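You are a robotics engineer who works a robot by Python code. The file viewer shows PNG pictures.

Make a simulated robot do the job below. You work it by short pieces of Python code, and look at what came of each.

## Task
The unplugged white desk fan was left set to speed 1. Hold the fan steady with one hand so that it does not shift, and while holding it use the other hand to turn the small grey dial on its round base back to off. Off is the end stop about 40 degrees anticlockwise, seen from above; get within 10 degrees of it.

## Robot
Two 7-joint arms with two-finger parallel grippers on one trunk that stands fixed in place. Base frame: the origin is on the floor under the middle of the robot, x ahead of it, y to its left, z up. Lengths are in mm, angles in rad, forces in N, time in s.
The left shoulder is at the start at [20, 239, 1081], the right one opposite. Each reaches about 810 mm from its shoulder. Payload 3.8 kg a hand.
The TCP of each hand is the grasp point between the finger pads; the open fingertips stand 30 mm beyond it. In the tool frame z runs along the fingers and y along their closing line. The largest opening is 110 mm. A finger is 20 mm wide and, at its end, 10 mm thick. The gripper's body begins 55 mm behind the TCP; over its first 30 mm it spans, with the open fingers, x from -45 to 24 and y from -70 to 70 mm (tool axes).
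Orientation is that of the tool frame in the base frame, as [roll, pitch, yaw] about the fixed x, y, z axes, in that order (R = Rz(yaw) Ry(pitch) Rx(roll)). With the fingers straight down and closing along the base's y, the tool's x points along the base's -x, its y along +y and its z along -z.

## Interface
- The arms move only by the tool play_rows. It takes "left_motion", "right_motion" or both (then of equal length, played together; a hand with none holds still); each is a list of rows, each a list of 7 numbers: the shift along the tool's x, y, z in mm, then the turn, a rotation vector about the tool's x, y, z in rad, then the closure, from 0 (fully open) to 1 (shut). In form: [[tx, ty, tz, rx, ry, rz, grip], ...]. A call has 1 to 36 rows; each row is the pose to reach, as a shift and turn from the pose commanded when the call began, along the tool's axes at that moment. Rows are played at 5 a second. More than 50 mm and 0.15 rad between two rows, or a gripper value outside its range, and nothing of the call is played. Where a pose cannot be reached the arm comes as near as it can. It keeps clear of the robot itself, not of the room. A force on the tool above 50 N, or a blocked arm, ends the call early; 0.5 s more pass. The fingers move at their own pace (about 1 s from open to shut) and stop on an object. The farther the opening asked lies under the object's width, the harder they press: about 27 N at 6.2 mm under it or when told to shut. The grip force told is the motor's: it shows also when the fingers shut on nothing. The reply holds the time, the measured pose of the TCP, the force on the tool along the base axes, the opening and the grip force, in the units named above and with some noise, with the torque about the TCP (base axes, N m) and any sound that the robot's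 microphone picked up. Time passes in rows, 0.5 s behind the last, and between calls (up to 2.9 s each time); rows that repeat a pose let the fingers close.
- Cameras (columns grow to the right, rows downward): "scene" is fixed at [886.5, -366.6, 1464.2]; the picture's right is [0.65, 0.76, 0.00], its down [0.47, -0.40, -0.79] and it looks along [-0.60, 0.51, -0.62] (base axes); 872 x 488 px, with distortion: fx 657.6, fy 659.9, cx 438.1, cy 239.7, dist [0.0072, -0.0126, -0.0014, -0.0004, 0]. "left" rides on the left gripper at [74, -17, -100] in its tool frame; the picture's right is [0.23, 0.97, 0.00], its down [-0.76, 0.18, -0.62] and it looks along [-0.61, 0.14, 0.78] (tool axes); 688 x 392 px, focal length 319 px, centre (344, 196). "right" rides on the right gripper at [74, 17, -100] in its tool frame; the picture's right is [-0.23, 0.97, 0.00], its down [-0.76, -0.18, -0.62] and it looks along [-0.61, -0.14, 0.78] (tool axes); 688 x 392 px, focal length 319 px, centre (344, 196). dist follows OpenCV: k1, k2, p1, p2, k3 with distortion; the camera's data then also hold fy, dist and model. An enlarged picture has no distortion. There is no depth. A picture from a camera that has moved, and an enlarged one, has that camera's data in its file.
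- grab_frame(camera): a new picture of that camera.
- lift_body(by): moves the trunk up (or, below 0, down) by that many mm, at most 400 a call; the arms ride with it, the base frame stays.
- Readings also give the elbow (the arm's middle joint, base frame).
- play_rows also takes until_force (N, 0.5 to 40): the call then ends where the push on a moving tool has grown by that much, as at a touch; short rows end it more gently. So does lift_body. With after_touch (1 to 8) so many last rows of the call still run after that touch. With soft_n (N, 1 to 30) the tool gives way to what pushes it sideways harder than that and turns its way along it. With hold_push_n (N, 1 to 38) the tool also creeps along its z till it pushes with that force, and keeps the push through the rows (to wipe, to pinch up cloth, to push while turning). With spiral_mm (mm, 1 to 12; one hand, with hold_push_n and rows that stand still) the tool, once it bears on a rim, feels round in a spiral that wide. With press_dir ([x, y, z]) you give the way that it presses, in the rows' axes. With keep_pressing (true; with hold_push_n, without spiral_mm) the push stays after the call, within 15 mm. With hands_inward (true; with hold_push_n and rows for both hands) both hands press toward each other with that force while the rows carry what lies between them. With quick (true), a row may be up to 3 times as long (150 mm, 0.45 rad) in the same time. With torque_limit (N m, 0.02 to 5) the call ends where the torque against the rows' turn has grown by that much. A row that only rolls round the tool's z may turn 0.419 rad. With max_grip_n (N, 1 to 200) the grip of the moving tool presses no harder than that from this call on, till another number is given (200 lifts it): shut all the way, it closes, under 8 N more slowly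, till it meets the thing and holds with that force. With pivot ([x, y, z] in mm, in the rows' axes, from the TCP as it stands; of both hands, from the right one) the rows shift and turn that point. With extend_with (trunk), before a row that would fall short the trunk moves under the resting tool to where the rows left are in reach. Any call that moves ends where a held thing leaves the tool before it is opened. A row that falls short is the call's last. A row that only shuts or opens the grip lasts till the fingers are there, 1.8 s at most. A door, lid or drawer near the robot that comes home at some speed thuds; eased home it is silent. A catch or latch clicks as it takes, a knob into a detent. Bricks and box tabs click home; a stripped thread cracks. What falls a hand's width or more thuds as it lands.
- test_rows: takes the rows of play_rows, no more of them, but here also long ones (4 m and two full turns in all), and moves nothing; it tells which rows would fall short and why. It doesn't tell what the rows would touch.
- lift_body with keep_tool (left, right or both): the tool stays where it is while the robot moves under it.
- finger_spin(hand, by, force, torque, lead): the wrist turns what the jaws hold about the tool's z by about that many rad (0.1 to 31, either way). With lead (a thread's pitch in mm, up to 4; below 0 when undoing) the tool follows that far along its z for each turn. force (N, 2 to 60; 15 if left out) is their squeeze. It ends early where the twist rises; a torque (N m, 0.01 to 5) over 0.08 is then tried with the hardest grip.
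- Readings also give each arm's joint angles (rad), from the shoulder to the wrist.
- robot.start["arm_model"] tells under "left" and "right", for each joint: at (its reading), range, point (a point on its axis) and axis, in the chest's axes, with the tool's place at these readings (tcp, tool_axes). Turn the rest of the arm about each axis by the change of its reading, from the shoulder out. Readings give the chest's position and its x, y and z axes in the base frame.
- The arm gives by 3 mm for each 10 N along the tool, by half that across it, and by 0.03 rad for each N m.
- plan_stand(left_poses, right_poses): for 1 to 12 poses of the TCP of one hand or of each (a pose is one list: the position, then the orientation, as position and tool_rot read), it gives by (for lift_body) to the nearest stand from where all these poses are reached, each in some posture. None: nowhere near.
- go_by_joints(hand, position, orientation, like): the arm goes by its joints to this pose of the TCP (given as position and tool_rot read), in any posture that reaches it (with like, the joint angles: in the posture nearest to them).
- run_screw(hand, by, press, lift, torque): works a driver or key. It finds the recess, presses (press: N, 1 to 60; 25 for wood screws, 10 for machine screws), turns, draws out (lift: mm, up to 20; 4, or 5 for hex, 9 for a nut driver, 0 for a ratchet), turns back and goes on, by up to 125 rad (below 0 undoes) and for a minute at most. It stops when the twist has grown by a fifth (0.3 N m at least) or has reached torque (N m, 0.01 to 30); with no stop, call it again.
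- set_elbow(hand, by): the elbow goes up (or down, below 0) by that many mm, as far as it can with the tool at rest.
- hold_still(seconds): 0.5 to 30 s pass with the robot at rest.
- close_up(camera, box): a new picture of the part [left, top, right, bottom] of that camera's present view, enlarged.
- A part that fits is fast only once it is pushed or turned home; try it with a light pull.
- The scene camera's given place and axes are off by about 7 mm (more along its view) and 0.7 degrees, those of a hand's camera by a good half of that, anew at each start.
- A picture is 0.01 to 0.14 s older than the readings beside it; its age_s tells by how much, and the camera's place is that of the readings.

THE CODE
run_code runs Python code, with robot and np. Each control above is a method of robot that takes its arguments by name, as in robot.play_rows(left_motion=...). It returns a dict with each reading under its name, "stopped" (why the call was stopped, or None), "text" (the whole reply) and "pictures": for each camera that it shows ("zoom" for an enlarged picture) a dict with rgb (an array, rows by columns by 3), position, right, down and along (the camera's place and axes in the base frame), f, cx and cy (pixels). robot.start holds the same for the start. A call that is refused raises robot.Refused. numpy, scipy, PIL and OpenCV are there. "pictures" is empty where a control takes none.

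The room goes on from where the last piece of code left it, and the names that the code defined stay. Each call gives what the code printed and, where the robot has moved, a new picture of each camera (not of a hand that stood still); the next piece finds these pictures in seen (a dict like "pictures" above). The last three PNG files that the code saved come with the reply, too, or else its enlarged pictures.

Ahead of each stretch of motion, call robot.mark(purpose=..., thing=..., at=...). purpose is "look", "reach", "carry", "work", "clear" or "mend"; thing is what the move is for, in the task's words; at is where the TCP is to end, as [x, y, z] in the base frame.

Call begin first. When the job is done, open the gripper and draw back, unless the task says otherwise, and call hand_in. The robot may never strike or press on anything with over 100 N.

Request:
begin()

```text
The code runs in /workdir/runs/start0.
t: 0.0
left_position: [410.9, 259.4, 1060.2]
left_tool_rot: [-3.141, 0.0, -3.14]
left_ft_force: [-0.2, -0.2, 0.6]
left_torque: [0.02, -0.01, -0.01]
left_gripper_width: 110.1
left_gripper_force: 0.2
left_joint angles: [1.688, 0.876, -1.183, 1.82, -1.363, 2.011, -2.136]
left_elbow: [248.0, 470.0, 1119.4]
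right_position: [458.3, -164.6, 1026.8]
right_tool_rot: [3.142, 0.0, 3.14]
right_ft_force: [-0.3, 0.2, -0.5]
right_torque: [0.01, -0.01, -0.01]
right_gripper_width: 110.0
right_gripper_force: 0.0
right_joint angles: [1.588, 0.578, -1.171, 1.651, -1.52, 1.977, -2.054]
right_elbow: [303.2, -394.4, 1096.3]
trunk travel left (down, up): [-178.0, 392.0]
chest position: [0.3, -0.5, 1079.5]
chest axes: [[1.0, -0.0002, 0.0], [0.0002, 1.0, 0.0], [0.0, 0.0, 1.0]]
at 0 s; pictures: scene, right, left
```

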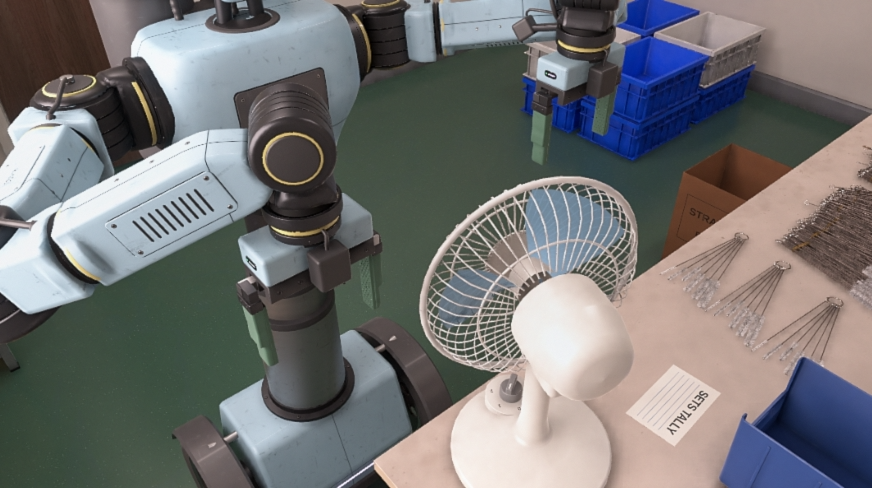

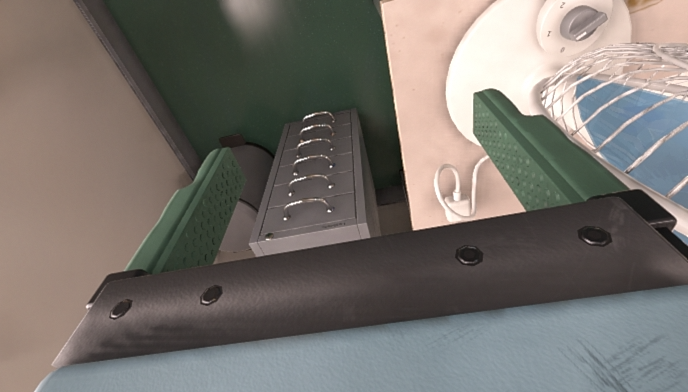

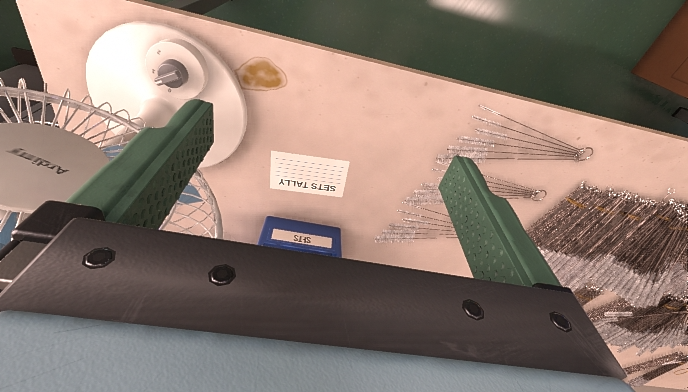

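```python
from PIL import Image
import json
print(robot.start.keys())
for k,v in robot.start['pictures'].items():
    print(k,{a:b for a,b in v.items() if a!='rgb'})
print(robot.start['arm_model'])
P0=robot.start['pictures']
z1=robot.close_up(camera='scene',box=[440,340,620,488])['pictures']['zoom']
z2=robot.close_up(camera='right',box=[520,0,640,80])['pictures']['zoom']
z3=robot.close_up(camera='left',box=[120,25,230,115])['pictures']['zoom']
for n,z in (('z1',z1),('z2',z2),('z3',z3)):
    Image.fromarray(z['rgb']).save(n+'.png'); print({a:b for a,b in z.items() if a!='rgb'}, z['rgb'].shape)
```

```text
dict_keys(['stopped', 'text', 't', 'left_position', 'left_tool_rot', 'left_ft_force', 'left_torque', 'left_gripper_width', 'left_gripper_force', 'left_joint angles', 'left_elbow', 'right_position', 'right_tool_rot', 'right_ft_force', 'right_torque', 'right_gripper_width', 'right_gripper_force', 'right_joint angles', 'right_elbow', 'trunk travel left (down, up)', 'chest position', 'chest axes', 'pictures', 'arm_model'])
scene {'position': array([ 886.5, -366.6, 1464.2]), 'right': array([0.6493, 0.7605, 0.    ]), 'down': array([ 0.4691, -0.4005, -0.7872]), 'along': array([-0.5986,  0.5111, -0.6168]), 'f': 657.6, 'cx': 438.1, 'cy': 239.7, 'fy': 659.9, 'dist': array([ 0.0072, -0.0126, -0.0014, -0.0004,  0.    ]), 'model': 'radial', 'age_s': 0.047}
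right {'position': array([ 383.3, -146.8, 1127.8]), 'right': array([ 0.2291,  0.9734, -0.002 ]), 'down': array([ 0.7614, -0.178 ,  0.6234]), 'along': array([ 0.6065, -0.1443, -0.7819]), 'f': 318.8, 'cx': 344.0, 'cy': 196.0, 'age_s': 0.046}
left {'position': array([ 338.9,  241.9, 1159.8]), 'right': array([-2.271e-01,  9.739e-01, -7.000e-04]), 'down': array([0.7624, 0.1782, 0.6221]), 'along': array([ 0.606 ,  0.1408, -0.7829]), 'f': 318.8, 'cx': 344.0, 'cy': 196.0, 'age_s': 0.047}
{'left': {'at': [1.68826, 0.87633, -1.18403, 1.82073, -1.3638, 2.00992, -2.13593], 'range': [[-1.15192, 2.96706], [-0.40143, 2.56563], [-2.56563, 2.56563], [0.03491, 2.51327], [-2.86234, 2.86234], [-2.00713, 2.00713], [-3.00197, 3.00197]], 'point': [[20.0, 169.8, 0.0], [20.0, 238.8, 0.0], [81.5, 313.1, 7.3], [244.5, 469.0, 37.7], [313.7, 413.9, 83.7], [411.8, 259.2, 169.7], [411.8, 259.2, 114.7]], 'axis': [[0.0, -1.0, 0.0], [-0.1172, 0.0, 0.9931], [-0.6356, -0.7684, -0.075], [0.3963, -0.2414, -0.8858], [-0.4847, 0.7644, -0.4251], [0.8445, 0.5355, -0.0001], [0.0001, 0.0, 1.0]], 'slides': [False, False, False, False, False, False, False], 'tcp': [411.8, 259.2, -20.3], 'tool_axes': [[-1.0, 0.0, 0.0001], [0.0, 1.0, 0.0], [-0.0001, 0.0, -1.0]]}, 'right': {'at': [1.58808, 0.57701, -1.17077, 1.65056, -1.52036, 1.97763, -2.0539], 'range': [[-1.15192, 2.96706], [-0.40143, 2.56563], [-2.56563, 2.56563], [0.03491, 2.51327], [-2.86234, 2.86234], [-2.00713, 2.00713], [-3.00197, 3.00197]], 'point': [[20.0, -169.8, 0.0], [20.0, -238.8, 0.0], [101.0, -291.6, 1.4], [304.8, -391.9, 16.4], [371.4, -328.7, 55.5], [457.9, -164.2, 135.5], [457.9, -164.2, 80.5]], 'axis': [[0.0, -1.0, 0.0], [0.0172, 0.0, -0.9999], [0.838, -0.5455, 0.0144], [-0.2282, -0.3263, 0.9173], [0.4273, 0.813, 0.3956], [-0.8852, 0.4652, 0.0002],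 [-0.0003, -0.0001, -1.0]], 'slides': [False, False, False, False, False, False, False], 'tcp': [457.8, -164.2, -54.5], 'tool_axes': [[-1.0, 0.0007, 0.0003], [0.0007, 1.0, -0.0001], [-0.0003, -0.0001, -1.0]]}}
{'position': array([ 886.5, -366.6, 1464.2]), 'right': array([0.6493, 0.7605, 0.    ]), 'down': array([ 0.4691, -0.4005, -0.7872]), 'along': array([-0.5986,  0.5111, -0.6168]), 'f': 2169.3, 'cx': 132.5, 'cy': -329.9, 'age_s': 0.047} (487, 872, 3)
{'position': array([ 383.3, -146.8, 1127.8]), 'right': array([ 0.2291,  0.9734, -0.002 ]), 'down': array([ 0.7614, -0.178 ,  0.6234]), 'along': array([ 0.6065, -0.1443, -0.7819]), 'f': 1562.3, 'cx': -812.4, 'cy': 960.4, 'age_s': 0.046} (392, 688, 3)
{'position': array([ 338.9,  241.9, 1159.8]), 'right': array([-2.271e-01,  9.739e-01, -7.000e-04]), 'down': array([0.7624, 0.1782, 0.6221]), 'along': array([ 0.606 ,  0.1408, -0.7829]), 'f': 1388.7, 'cx': 1080.1, 'cy': 744.8, 'age_s': 0.047} (392, 688, 3)
at 0 s; pictures: z1.png, z2.png, z3.png
```

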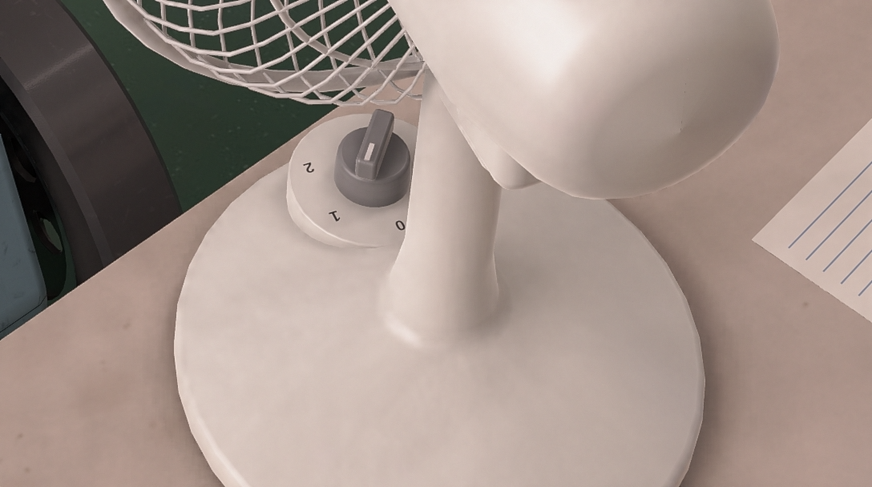

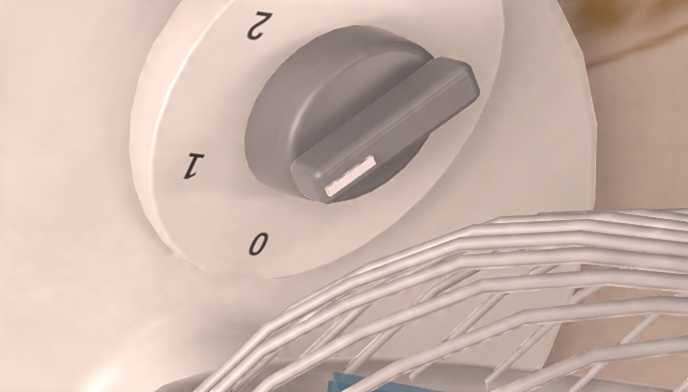

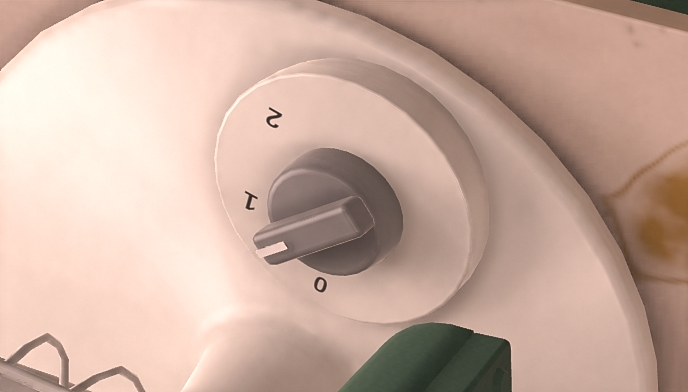

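```python
import cv2
np.set_printoptions(precision=3,suppress=True)
def ray(c,u,v):
    if 'dist' in c:
        K=np.array([[c['f'],0,c['cx']],[0,c['fy'],c['cy']],[0,0,1]])
        x,y=cv2.undistortPoints(np.array([[[u,v]]],float),K,np.array(c['dist']))[0,0]
    else:
        x,y=(u-c['cx'])/c['f'],(v-c['cy'])/c['f']
    d=np.array(c['along'])+x*np.array(c['right'])+y*np.array(c['down'])
    return np.array(c['position'],float),d/np.linalg.norm(d)
def tri(*obs):
    A=np.zeros((3,3));b=np.zeros(3);rs=[ray(*o) for o in obs]
    for p,d in rs:
        M=np.eye(3)-np.outer(d,d);A+=M;b+=M@p
    X=np.linalg.solve(A,b)
    return X,np.array([np.linalg.norm(np.cross(X-p,d)) for p,d in rs])
def proj(c,X):
    X=np.atleast_2d(X)-np.array(c['position'])
    x=X@c['right']/(X@c['along']);y=X@c['down']/(X@c['along'])
    if 'dist' in c:
        k1,k2,p1,p2,k3=c['dist'];r2=x*x+y*y;k=1+k1*r2+k2*r2*r2
        x,y=x*k+2*p1*x*y+p2*(r2+2*x*x),y*k+p1*(r2+2*y*y)+2*p2*x*y
    return np.stack([c['cx']+c['f']*x,c['cy']+c.get('fy',c['f'])*y],1)
def onz(c,u,v,z):
    p,d=ray(c,u,v);return p+d*(z-p[2])/d[2]
pts={'2':[(308,167),(259,25),(274,118)],'1':[(334,215),(194,166),(250,201)],'0':[(400,225),(259,244),(320,285)],'mark':[(370,152),(350,176),(272,248)]}
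for k,v in pts.items():
    o=[(c,*p) for c,p in zip((z1,z2,z3),v)]
    print(k,tri(*o),tri(*o[1:]))
for k in ('scene','left','right'):
    im=Image.fromarray(P0[k]['rgb']);im.resize((im.width*2,im.height*2),Image.LANCZOS).save(k+'2.png')
```

```text
2 (array([488.869,  56.407, 755.351]), array([8.82 , 6.262, 6.043])) (array([483.376,  53.11 , 761.994]), array([2.662, 2.662]))
1 (array([513.611,  47.287, 755.799]), array([8.499, 5.959, 6.071])) (array([507.766,  44.224, 762.524]), array([2.519, 2.519]))
0 (array([534.253,  64.007, 755.462]), array([8.387, 6.24 , 6.173])) (array([527.913,  60.773, 762.442]), array([2.787, 2.787]))
mark (array([514.207,  64.55 , 781.779]), array([8.624, 6.05 , 6.292])) (array([508.132,  61.2  , 788.398]), array([2.51, 2.51]))
at 0 s; pictures: scene2.png, left2.png, right2.png
```

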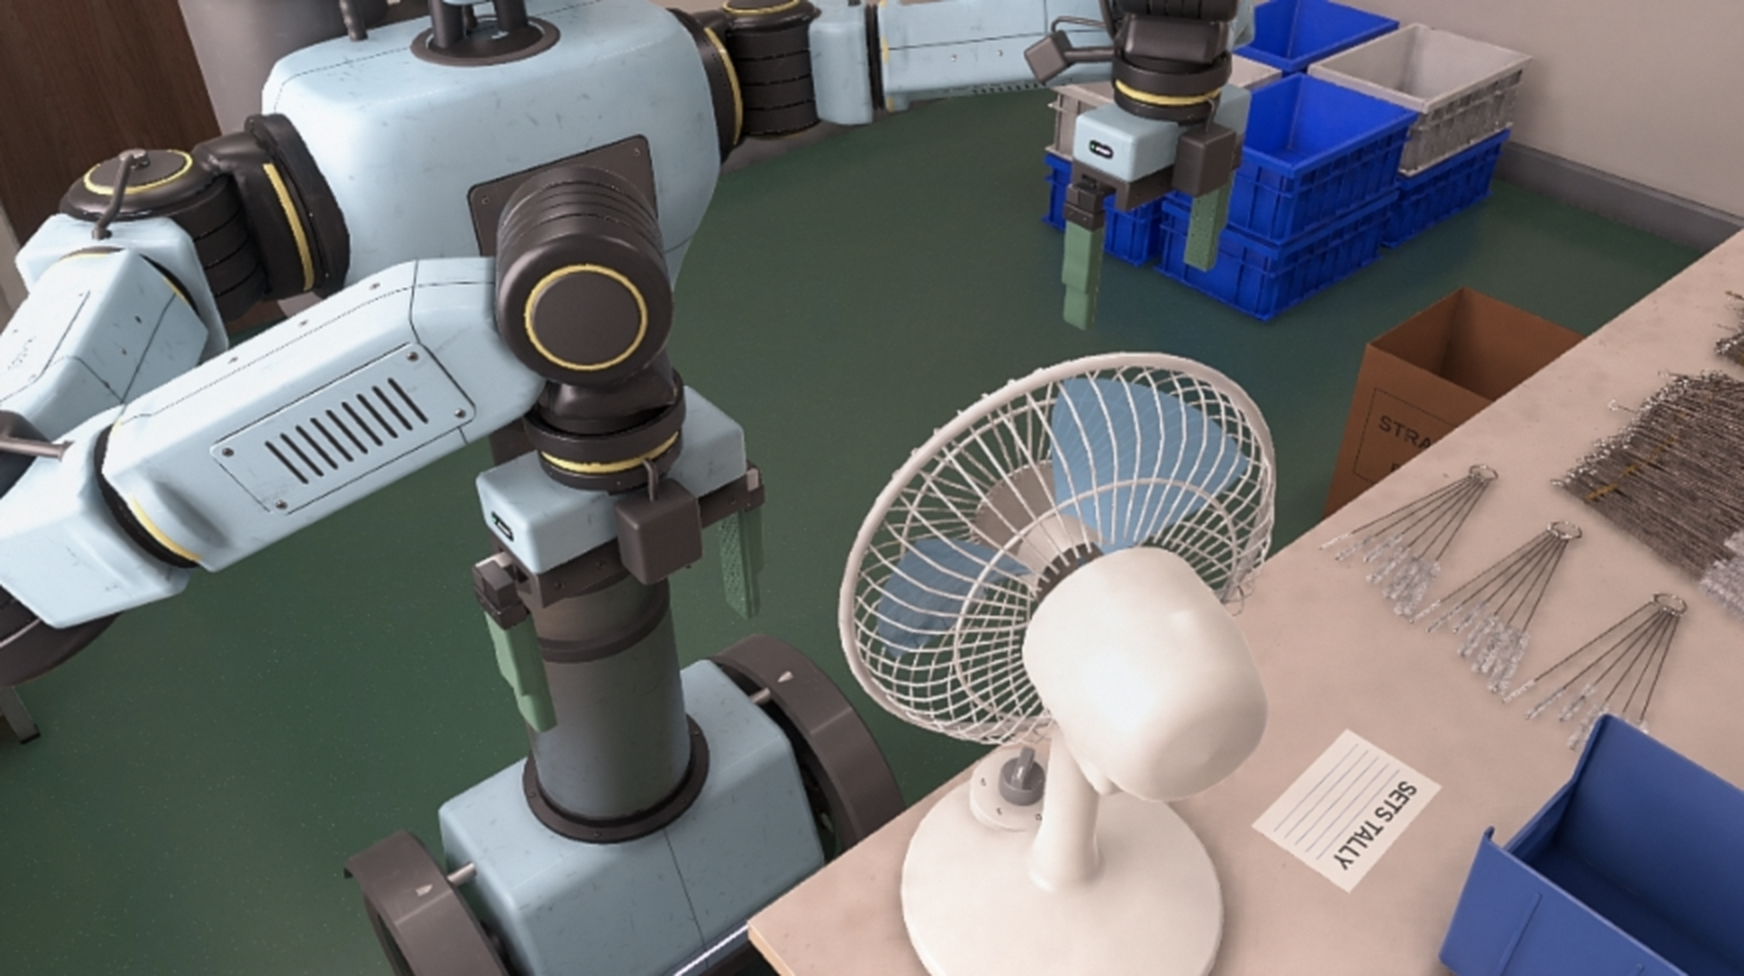

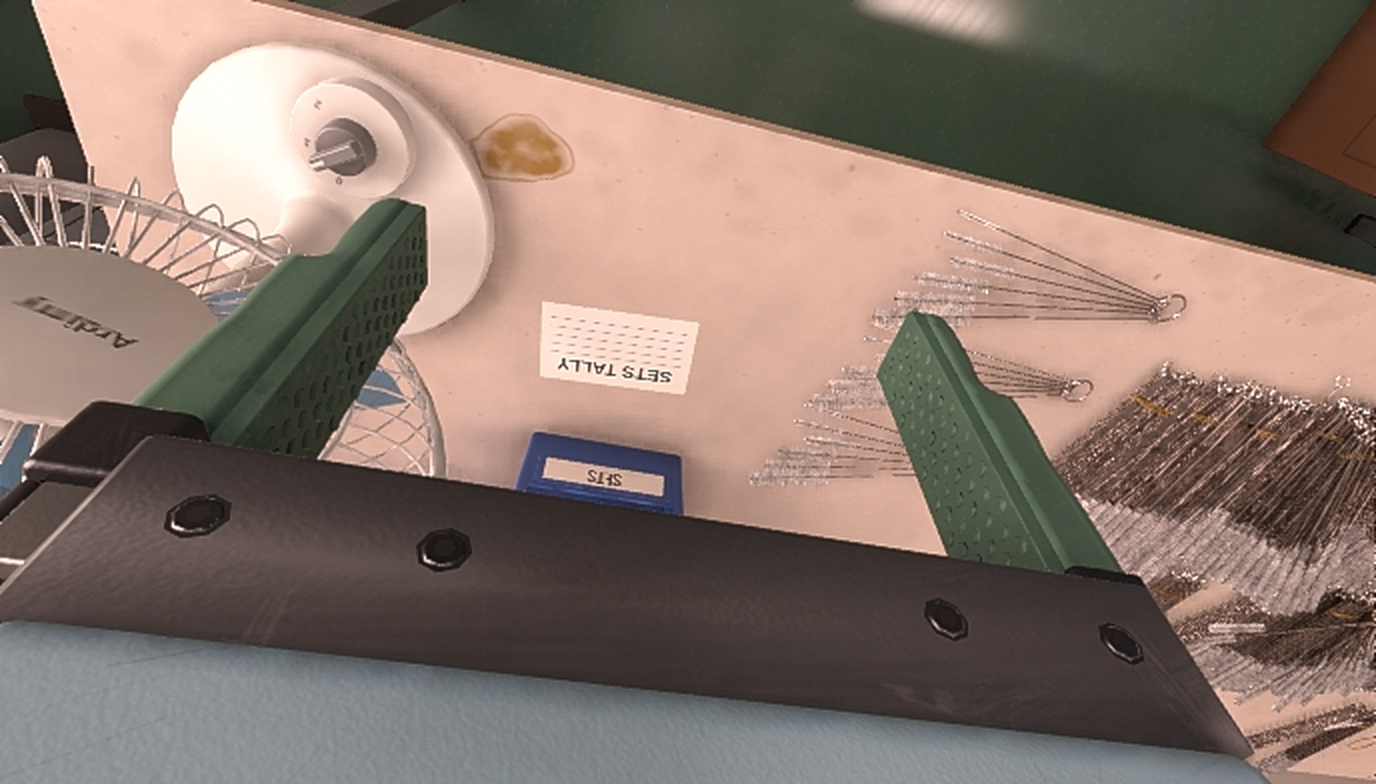

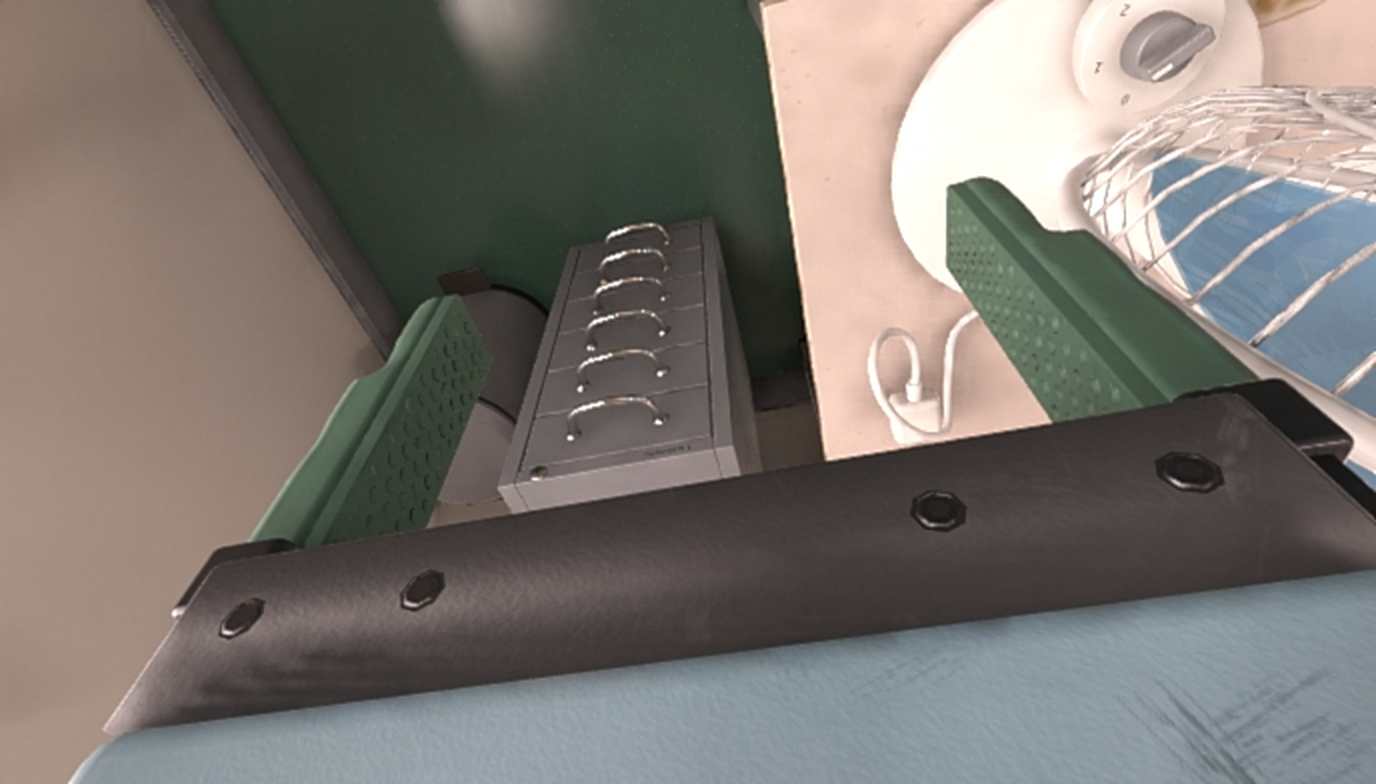

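```python
def cu(cam,box,name=None):
    z=robot.close_up(camera=cam,box=box)['pictures']['zoom']
    if name: Image.fromarray(z['rgb']).save(name+'.png')
    return z
za=cu('scene',[220,230,420,380],'za')
zb=cu('scene',[500,60,660,180],'zb')
zc=cu('scene',[600,220,872,460],'zc')
```

```text
at 0 s; pictures: za.png, zb.png, zc.png
```

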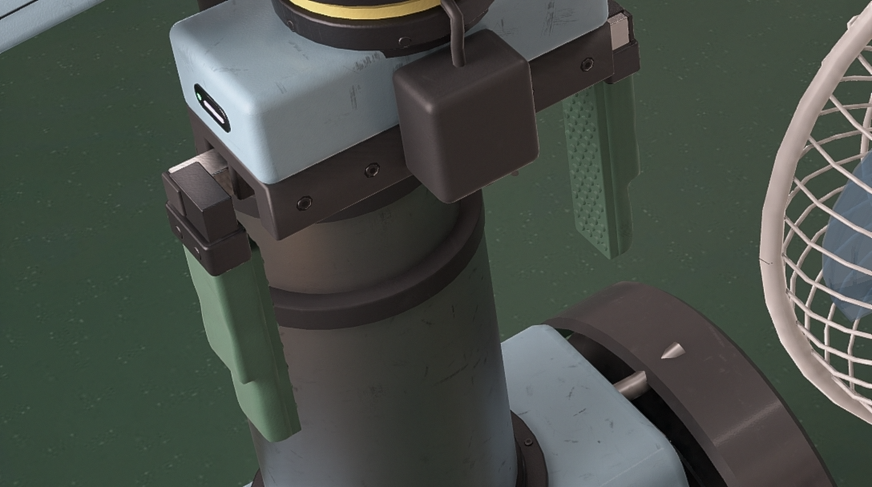

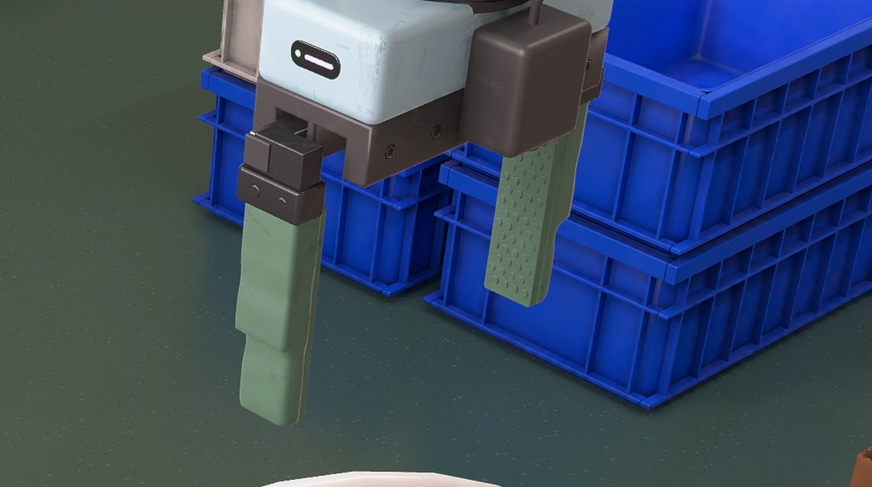

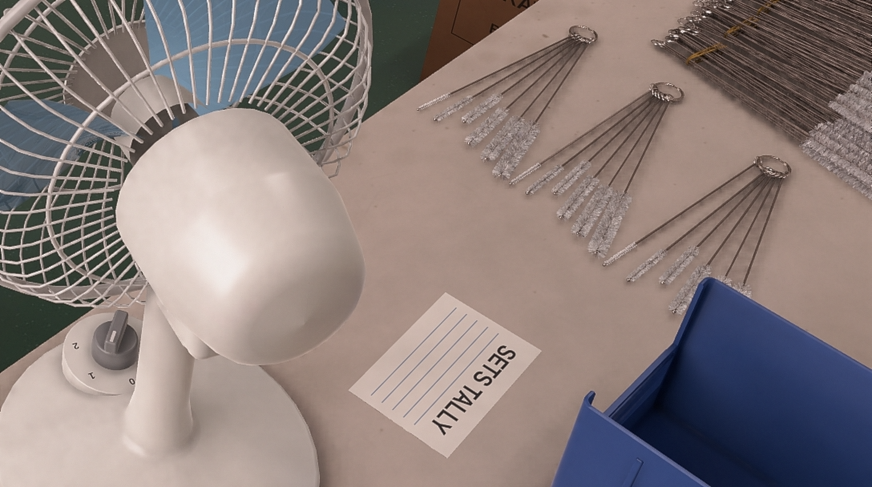

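```python
zd=cu('left',[250,80,620,260],'zd')
ze=cu('right',[360,0,688,230],'ze')
zf=cu('left',[0,0,270,250],'zf')
```

```text
at 0 s; pictures: zd.png, ze.png, zf.png
```

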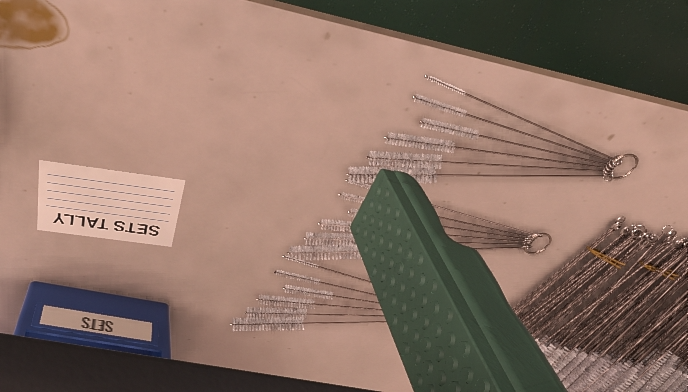

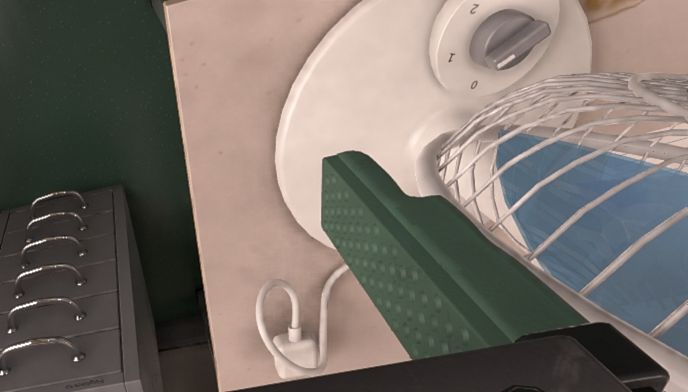

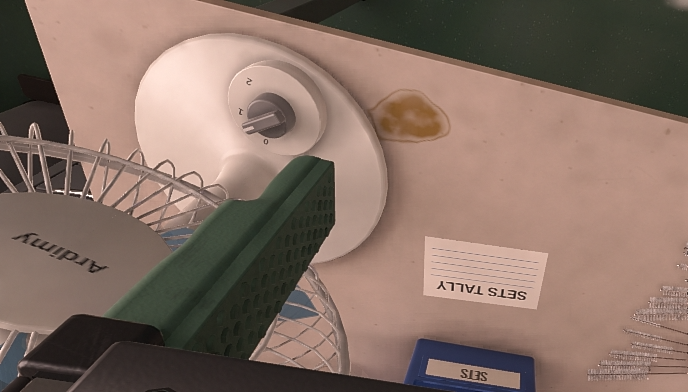

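```python
from scipy.spatial.transform import Rotation as Ro
from scipy.optimize import least_squares
S=robot.start
def pose(r,h): return np.array(r[h+'_position'],float),Ro.from_euler('xyz',r[h+'_tool_rot']).as_matrix()
def corr(c,e):
    c=dict(c);B=np.stack([c['right'],c['down'],c['along']],1)
    c['position']=np.array(c['position'])+B@e[:3]
    B2=B@Ro.from_rotvec(e[3:6]).as_matrix()
    c['right'],c['down'],c['along']=B2.T
    return c
pl,Rl=pose(S,'left');pr,Rr=pose(S,'right')
known=[('scene',zb,(486,288),pl+Rl@[9,55,30]),('scene',zb,(530,306),pl+Rl@[-9,55,30]),
('scene',za,(576,232),pr+Rr@[9,55,30]),('scene',za,(611,258),pr+Rr@[-9,55,30]),
('scene',za,(300,431),pr+Rr@[-9,-55,30]),('scene',zb,(302,420),pl+Rl@[-9,-55,30]),
('left',P0['left'],(457.5,156),pl+Rl@[9,55,30]),('left',P0['left'],(439,187.5),pl+Rl@[-9,55,30]),
('left',P0['left'],(213,103.5),pl+Rl@[9,-55,30]),('left',P0['left'],(213.5,137.5),pl+Rl@[-9,-55,30]),
('right',P0['right'],(474,93),pr+Rr@[9,55,30]),('right',P0['right'],(474,131),pr+Rr@[-9,55,30]),
('right',P0['right'],(230,148.5),pr+Rr@[9,-55,30]),('right',P0['right'],(246,180),pr+Rr@[-9,-55,30])]
for n,c,uv,X in known: print(n,uv,proj(c,X))
tracks={k:[(n,c,p) for n,c,p in zip(('scene','right','left'),(z1,z2,z3),v)] for k,v in pts.items()}
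for i,(a,b) in enumerate(zip([(350,390),(445,293),(541,351),(447,457),(583,35),(667,93)],[(39,160),(185,180),(172,247),(38,230),(622,167),(538,243)])):
    tracks['t%d'%i]=[('scene',zc,a),('left',zd,b)]
tracks['t6']=[('scene',P0['scene'],(374.5,461)),('right',ze,(165,4))]
names=list(tracks);ci={'scene':0,'right':1,'left':2}
X0=np.array([tri(*[(c,*p) for n,c,p in tracks[k]])[0] for k in names])
def res(x):
    E=x[:18].reshape(3,6);X=x[19:].reshape(-1,3);r=[]
    r+=list(E[0]/[4,4,7,.008,.008,.008])+list(E[1]/[2.5,2.5,4,.005,.005,.005])+list(E[2]/[2.5,2.5,4,.005,.005,.005])
    for k,Xk in zip(names,X):
        for n,c,p in tracks[k]:
            r+=list((proj(corr(c,E[ci[n]]),Xk)[0]-p)/1.5)
        if k[0]=='t': r.append((Xk[2]-x[18]-(2 if k in('t4','t5') else 0))/1.0)
    for n,c,p,Xk in known:
        d=np.linalg.norm(Xk-c['position'])
        r+=list((proj(corr(c,E[ci[n]]),Xk)[0]-p)/(c['f']*1.3/d))
    return np.array(r)
s=least_squares(res,np.r_[np.zeros(18),720,X0.ravel()],x_scale='jac')
E=s.x[:18].reshape(3,6);print(E,s.x[18],s.cost)
for k,X in zip(names,s.x[19:].reshape(-1,3)):print(k,X)
print(s.fun.round(1))
```

```text
scene (486, 288) [[458.978 260.097]]
scene (530, 306) [[501.325 279.74 ]]
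scene (576, 232) [[542.626 220.066]]
scene (611, 258) [[575.439 250.127]]
scene (300, 431) [[260.819 423.386]]
scene (302, 420) [[277.286 390.593]]
left (457.5, 156) [[463.971 153.939]]
left (439, 187.5) [[447.774 184.024]]
left (213, 103.5) [[223.514 103.02 ]]
left (213.5, 137.5) [[223.655 140.125]]
right (474, 93) [[463.969 107.718]]
right (474, 131) [[463.939 143.746]]
right (230, 148.5) [[228.277 157.409]]
right (246, 180) [[243.964 186.664]]
[[  0.405  -0.973 -14.508   0.006  -0.014   0.001]
 [ -3.284   4.148   3.52    0.      0.007   0.004]
 [  3.622  -0.42    0.007  -0.001   0.002  -0.001]] 720.3916095409081 18.49255393347766
2 [487.333  54.776 756.946]
1 [512.16   45.672 757.439]
0 [532.618  62.541 757.32 ]
mark [512.625  62.87  783.592]
t0 [615.773 192.792 720.604]
t1 [606.706 317.852 720.394]
t2 [681.854 323.468 720.443]
t3 [690.155 198.075 720.649]
t4 [507.519 677.832 722.386]
t5 [598.014 658.04  722.151]
t6 [ 448.752 -120.41   720.114]
[ 0.1 -0.2 -2.1  0.7 -1.7  0.1 -1.3  1.7  0.9  0.1  1.4  0.9  1.4 -0.2
  0.  -0.2  0.3 -0.1  0.5  0.4  0.2  0.  -0.3 -0.3  0.5  0.2 -0.  -0.3
 -0.3  0.2 -0.  -0.1  0.   0.3  0.1 -0.4 -0.4  0.2  0.  -0.2  0.   0.5
 -0.6  0.4  0.6  0.5  0.2 -0.2  0.1  0.1  0.2  0.   0.   0.   0.  -0.1
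  0.1 -0.   0.2  0.2 -0.2  0.3 -0.1  0.1  0.1  0.2 -0.  -0.2 -0.2 -0.
  0.4 -0.2 -1.1 -0.5  0.4  0.4 -0.3  0.  -0.8 -0.6 -0.4  0.2 -0.  -0.5
  0.8  0.7 -0.3  1.  -1.3 -0.7 -0.6  0.4 -1.2  0.5 -0.   0.6  1.2 -0.8
  0.9 -1.1  0.8 -0.1 -0.1 -0.1 -0.5]
at 0 s; pictures: none, as the robot has not moved
```

```python
CS=lambda c:corr(c,E[0]);CR=lambda c:corr(c,E[1]);CL=lambda c:corr(c,E[2])
zg=cu('scene',[405,165,655,410],'zg')
zh=cu('scene',[475,360,555,420],'zh')
zi=cu('left',[140,50,200,95],'zi')
```

```text
at 0 s; pictures: zg.png, zh.png, zi.png
```

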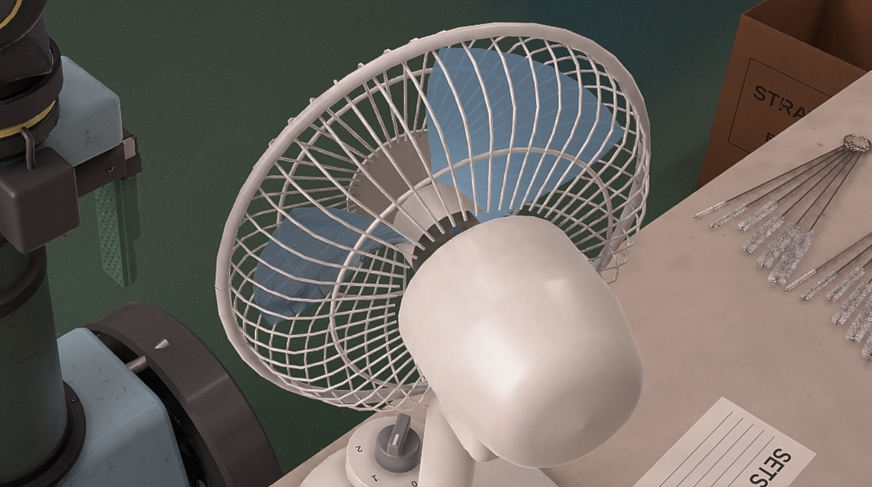

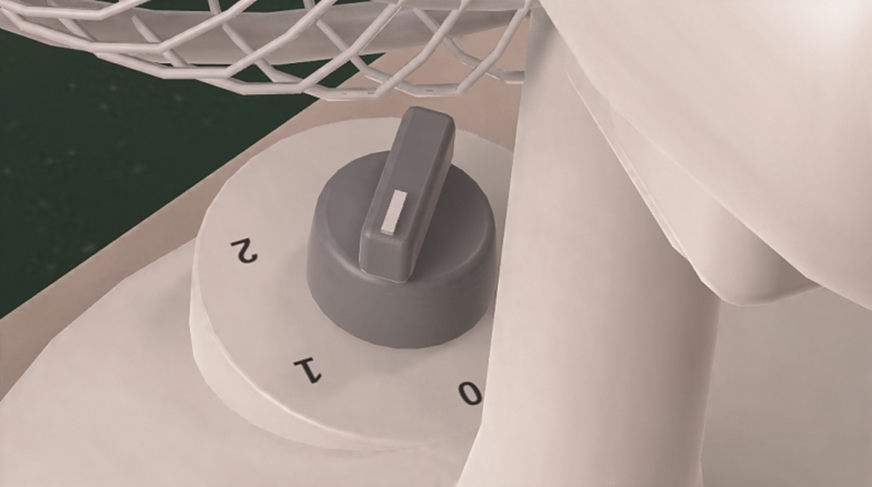

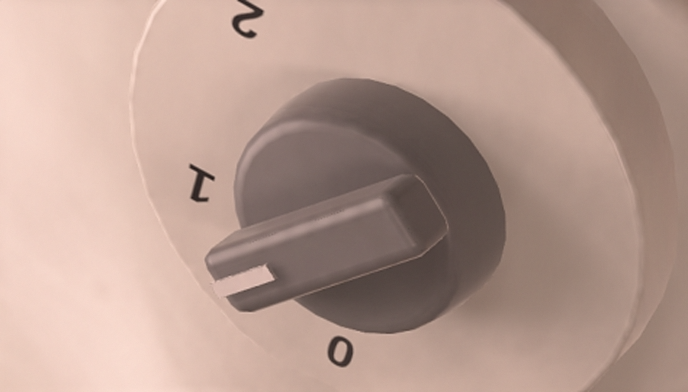

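```python
def circ(c,r,n=(0,0,1),N=360):
    n=np.array(n,float);n/=np.linalg.norm(n)
    a=np.cross(n,[0,1,0.]);a/=np.linalg.norm(a);b=np.cross(n,a);t=np.linspace(0,2*np.pi,N)
    return np.array(c)+r*(np.outer(np.cos(t),a)+np.outer(np.sin(t),b))
def cres(obs,c,r,n=(0,0,1)):
    C=circ(c,r,n,2000);out=[]
    for cam,uvs in obs:
        for uv in uvs:
            p,d=ray(cam,*uv);out.append(np.min(np.linalg.norm(np.cross(C-p,d),axis=1)))
    return np.array(out)
# knob bottom circle
kb=[(CS(zh),[(308,270),(320,305),(350,334),(400,348),(450,338),(480,312)]),(CL(zi),[(310,88),(360,78),(420,100),(470,145),(503,210),(497,265)]),(CR(z2),[(247,165),(248,120),(280,65),(320,35),(360,26)])]
s=least_squares(lambda x:cres(kb,x[:3],x[3]),[510,75,757,17]);print('knob bottom',s.x,s.fun)
pl_=[(CS(zh),[(200,240),(215,190),(270,142),(350,118),(215,330),(280,400),(360,435)]),(CL(z3),[(216,160),(240,97),(300,73),(370,92),(440,160),(470,240),(440,305),(380,322),(300,295)]),(CR(z2),[(153,150),(170,70),(180,255),(250,278),(350,255),(450,160),(500,50)])]
s=least_squares(lambda x:cres(pl_,x[:3],x[3]),[510,75,757,37]);print('plate',s.x,s.fun)
print('mark ends',tri((CS(zh),388,233),(CL(zi),216,290),(CR(z2),328,191)),tri((CS(zh),401,191),(CL(zi),272,272),(CR(z2),374,162)))
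print('ridge tail top',tri((CS(zh),431,111),(CL(zi),402,221),(CR(z2),470,82)))
print('ridge nose bottom',tri((CS(zh),384,277),(CR(z2),296,181)))
base=[(CS(z1),[(176,340),(190,265),(235,200),(190,420),(220,480),(704,390),(690,300),(650,235),(685,470)]),(CL(zf),[(135,115),(160,55),(220,33),(300,55),(360,110),(387,190),(370,240),(330,260)]),(CR(ze),[(277,150),(295,80),(335,25),(290,210),(325,245),(591,40)])]
s=least_squares(lambda x:cres(base,x[:3],x[3]),[570,50,730,110]);print('base',s.x,s.fun)
rim=[(CS(zg),[(223,290),(232,225),(275,150),(350,85),(440,40),(520,30),(590,50),(640,110),(245,350),(280,380)]),(CL(zf),[(20,144),(100,155),(170,180),(335,320),(345,370)]),(CR(ze),[(428,170),(440,140),(520,265),(560,298),(680,375)])]
nn=lambda a,e:[np.cos(e)*np.cos(a),np.cos(e)*np.sin(a),np.sin(e)]
s=least_squares(lambda x:cres(rim,x[:3],x[3],nn(x[4],x[5])),[540,50,970,140,3.0,0.2]);print('rim',s.x,s.fun,nn(*s.x[4:]));G=s.x
```

```text
knob bottom [507.539  71.317 756.948  15.575] [0.294 0.252 0.088 0.042 0.159 0.388 0.111 0.018 0.244 0.33  0.175 0.373
 0.341 0.091 0.217 0.293 0.138]
plate [507.365  71.105 756.621  34.158] [0.577 0.546 0.453 0.168 0.778 0.509 0.102 0.382 0.197 0.172 0.101 1.063
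 0.305 0.52  0.108 0.289 0.056 1.884 0.39  0.323 0.554 0.537 0.211]
mark ends (array([514.85 ,  59.156, 783.597]), array([0.087, 0.129, 0.178])) (array([510.586,  66.738, 784.068]), array([0.22 , 0.189, 0.258]))
ridge tail top (array([500.456,  83.557, 781.899]), array([0.315, 0.082, 0.337]))
ridge nose bottom (array([515.069,  58.925, 772.758]), array([0.084, 0.084]))
base [568.36   49.686 729.318 105.769] [1.531 0.924 0.383 0.425 1.457 1.178 0.941 1.872 0.971 0.925 0.376 0.166
 0.124 0.828 0.987 1.948 0.599 0.196 1.716 1.366 0.83  0.242 0.287]
rim [532.942  62.271 983.822 130.475   2.79    0.008] [0.449 0.241 0.564 0.421 0.581 0.154 0.777 0.094 0.385 0.3   0.953 1.24
 0.706 0.425 0.954 0.201 0.279 0.752 0.183 0.83 ] [np.float64(-0.9388795197171234), np.float64(0.3441559113587657), np.float64(0.00787122179596361)]
at 0 s; pictures: none, as the robot has not moved
```

```python
D=np.array([507.5,71.3,0]);az=np.radians(160.3);F=np.array([np.cos(az),np.sin(az),0]);Lt=np.array([-F[1],F[0],0])
def onplane(c,u,v,p0,n):
    p,d=ray(c,u,v);return p+d*((p0-p)@n)/(d@n)
for l,r in [((414,160),(501,190)),((409,220),(497,228)),((400,255),(494,262)),((385,295),(503,303))]:
    m=(np.array(l)+r)/2;X=onplane(CS(z1),*m,D,Lt)
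    w=np.linalg.norm(np.subtract(l,r))/z1['f']*((X-CS(z1)['position'])@z1['along'])
    print(X,(X-D)@F,w)
print('neck foot left',onplane(CL(zf),245,175,D,Lt), onplane(CL(z3),262,350,D,Lt))
X=onplane(CL(zf),58,252,D,Lt);print('badge',X,(X-D)@F)
print('rim',(G[:3]-D)@F,(G[:3]-D)@Lt)
# rear ring
rr=[(CS(zg),[(333,320),(345,262),(390,205),(450,167),(520,150),(580,165),(608,210),(345,360)])]
s=least_squares(lambda x:cres(rr,G[:3]+F*x[0],x[1],F),[-40,90]);print('rear ring',s.x,s.fun)
fr=[(CS(zg),[(275,215),(300,155),(345,108),(400,77)]),(CR(ze),[(632,80),(650,97),(680,112)])]
s=least_squares(lambda x:cres(fr,G[:3]+F*x[0],x[1],F),[40,90]);print('front ring',s.x,s.fun)
zj=cu('left',[0,60,230,250],'zj')
zk=cu('right',[500,20,688,200],'zk')
zl=cu('scene',[480,330,640,460],'zl')
```

```text
[568.282  49.537 832.077] -64.56060595257634 34.259305000674466
[569.418  49.13  804.871] -65.766896388191 33.54256911355024
[568.392  49.498 782.631] -64.67712802845855 36.4121334493768
[569.844  48.978 759.192] -66.21930359750799 46.41361219231106
neck foot left [552.309  55.256 782.922] [539.965  59.676 789.785]
badge [490.946  77.227 983.877] 17.582756790775555
rim -26.996324261829525 -0.0757806316670309
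rear ring [-38.916  83.094] [0.467 0.789 0.805 0.026 0.828 1.079 0.074 0.966]
front ring [37.9   84.638] [1.251 0.173 0.561 0.304 0.891 0.132 0.496]
at 0 s; pictures: zj.png, zk.png, zl.png
```

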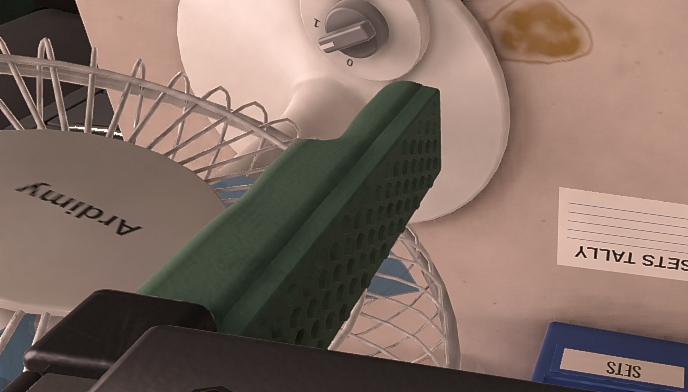

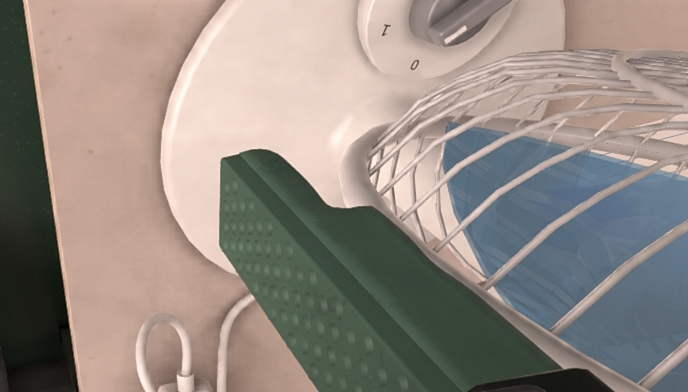

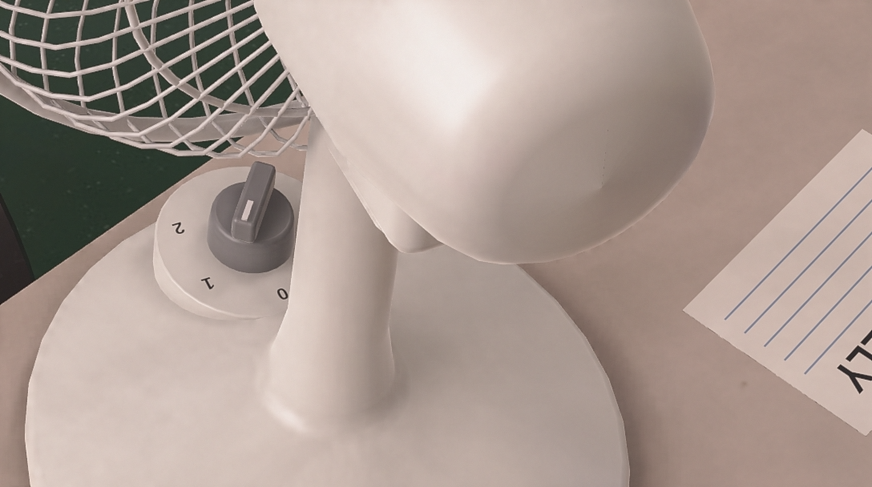

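```python
from scipy.spatial import cKDTree
N=np.array([568.7,49.4,0]);Gc=G[:3].copy();Z=np.array([0,0,1.])
prof=np.array([(0,46),(45,45),(85,40),(105,35),(120,27),(131,15),(136,5),(136,-5),(131,-15),(120,-27),(105,-35),(85,-40),(45,-45)],float)
t=np.linspace(0,len(prof)-1,70);pf=np.stack([np.interp(t,range(len(prof)),prof[:,i]) for i in (0,1)],1)
guard=np.vstack([circ(Gc+F*s_,r,F,160) for r,s_ in pf])
motor=np.vstack([circ(Gc+F*s_,52,F,80) for s_ in np.arange(-50,-160,-5)])
neck=np.vstack([circ(N+Z*z,np.interp(z,[750,760,780,800],[30,24,18.5,17]),Z,40) for z in np.arange(750,935,3)])
basep=np.vstack([circ(N+Z*np.interp(r,[25,60,100,106],[755,748,736,730]),r,Z,150) for r in np.arange(25,107,4)])
plate=np.vstack([circ(D+Z*757,r,Z,80) for r in np.arange(16,35,2)])
knob=np.vstack([circ(D+Z*z,15.3,Z,60) for z in np.arange(757,773,2)]+[circ(D+Z*772.5,r,Z,60) for r in np.arange(2,15,2)])
def boxes(h,w):
    cy=-17 if h=='left' else 17
    return {'f1':([-10,w/2,5],[10,w/2+10,30]),'f2':([-10,-w/2-10,5],[10,-w/2,30]),'g1':([-11,w/2,-55],[11,w/2+15,5]),'g2':([-11,-w/2-15,-55],[11,-w/2,5]),
     'car':([-13,-w/2-18,-72],[13,w/2+18,-45]),'rail':([-24,-62,-78],[24,62,-55]),'body':([-27,-62,-115],[27,62,-75]),'box':([-47,-19,-108],[-20,19,-60]),'wrist':([-42,-42,-235],[42,42,-115]),'cam':([56,cy-18,-122],[92,cy+18,-85])}
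def draw(c,ptsl,name,lines=()):
    im=np.ascontiguousarray(c['rgb'].copy())
    for P_,col in ptsl:
        for u,v in proj(c,P_):
            if abs(u)<5000 and abs(v)<5000: cv2.circle(im,(int(round(u)),int(round(v))),0,col,-1)
    for a,b in lines:
        q=proj(c,np.array([a,b])).round().astype(int);cv2.line(im,tuple(map(int,q[0])),tuple(map(int,q[1])),(255,255,0),1)
    Image.fromarray(im).save(name+'.png')
import itertools
def edges(h,w,p,R):
    L=[]
    for lo,hi in boxes(h,w).values():
        C=list(itertools.product(*zip(lo,hi)))
        for a,b in itertools.combinations(C,2):
            if sum(x!=y for x,y in zip(a,b))==1:L.append((p+R@a,p+R@b))
    return L
draw(CS(P0['scene']),[(guard[::5],(255,0,0)),(motor[::3],(0,0,255)),(neck[::3],(0,160,0)),(basep[::3],(255,0,255))],'m1',edges('left',110,pl,Rl)+edges('right',110,pr,Rr))
draw(CS(za),[],'m2',edges('right',110,pr,Rr))
draw(CR(ze),[(guard[::2],(255,0,0)),(neck[::3],(0,160,0)),(basep[::3],(255,0,255)),(knob,(0,0,255))],'m3')
```

```text
at 0 s; pictures: m1.png, m2.png, m3.png
```

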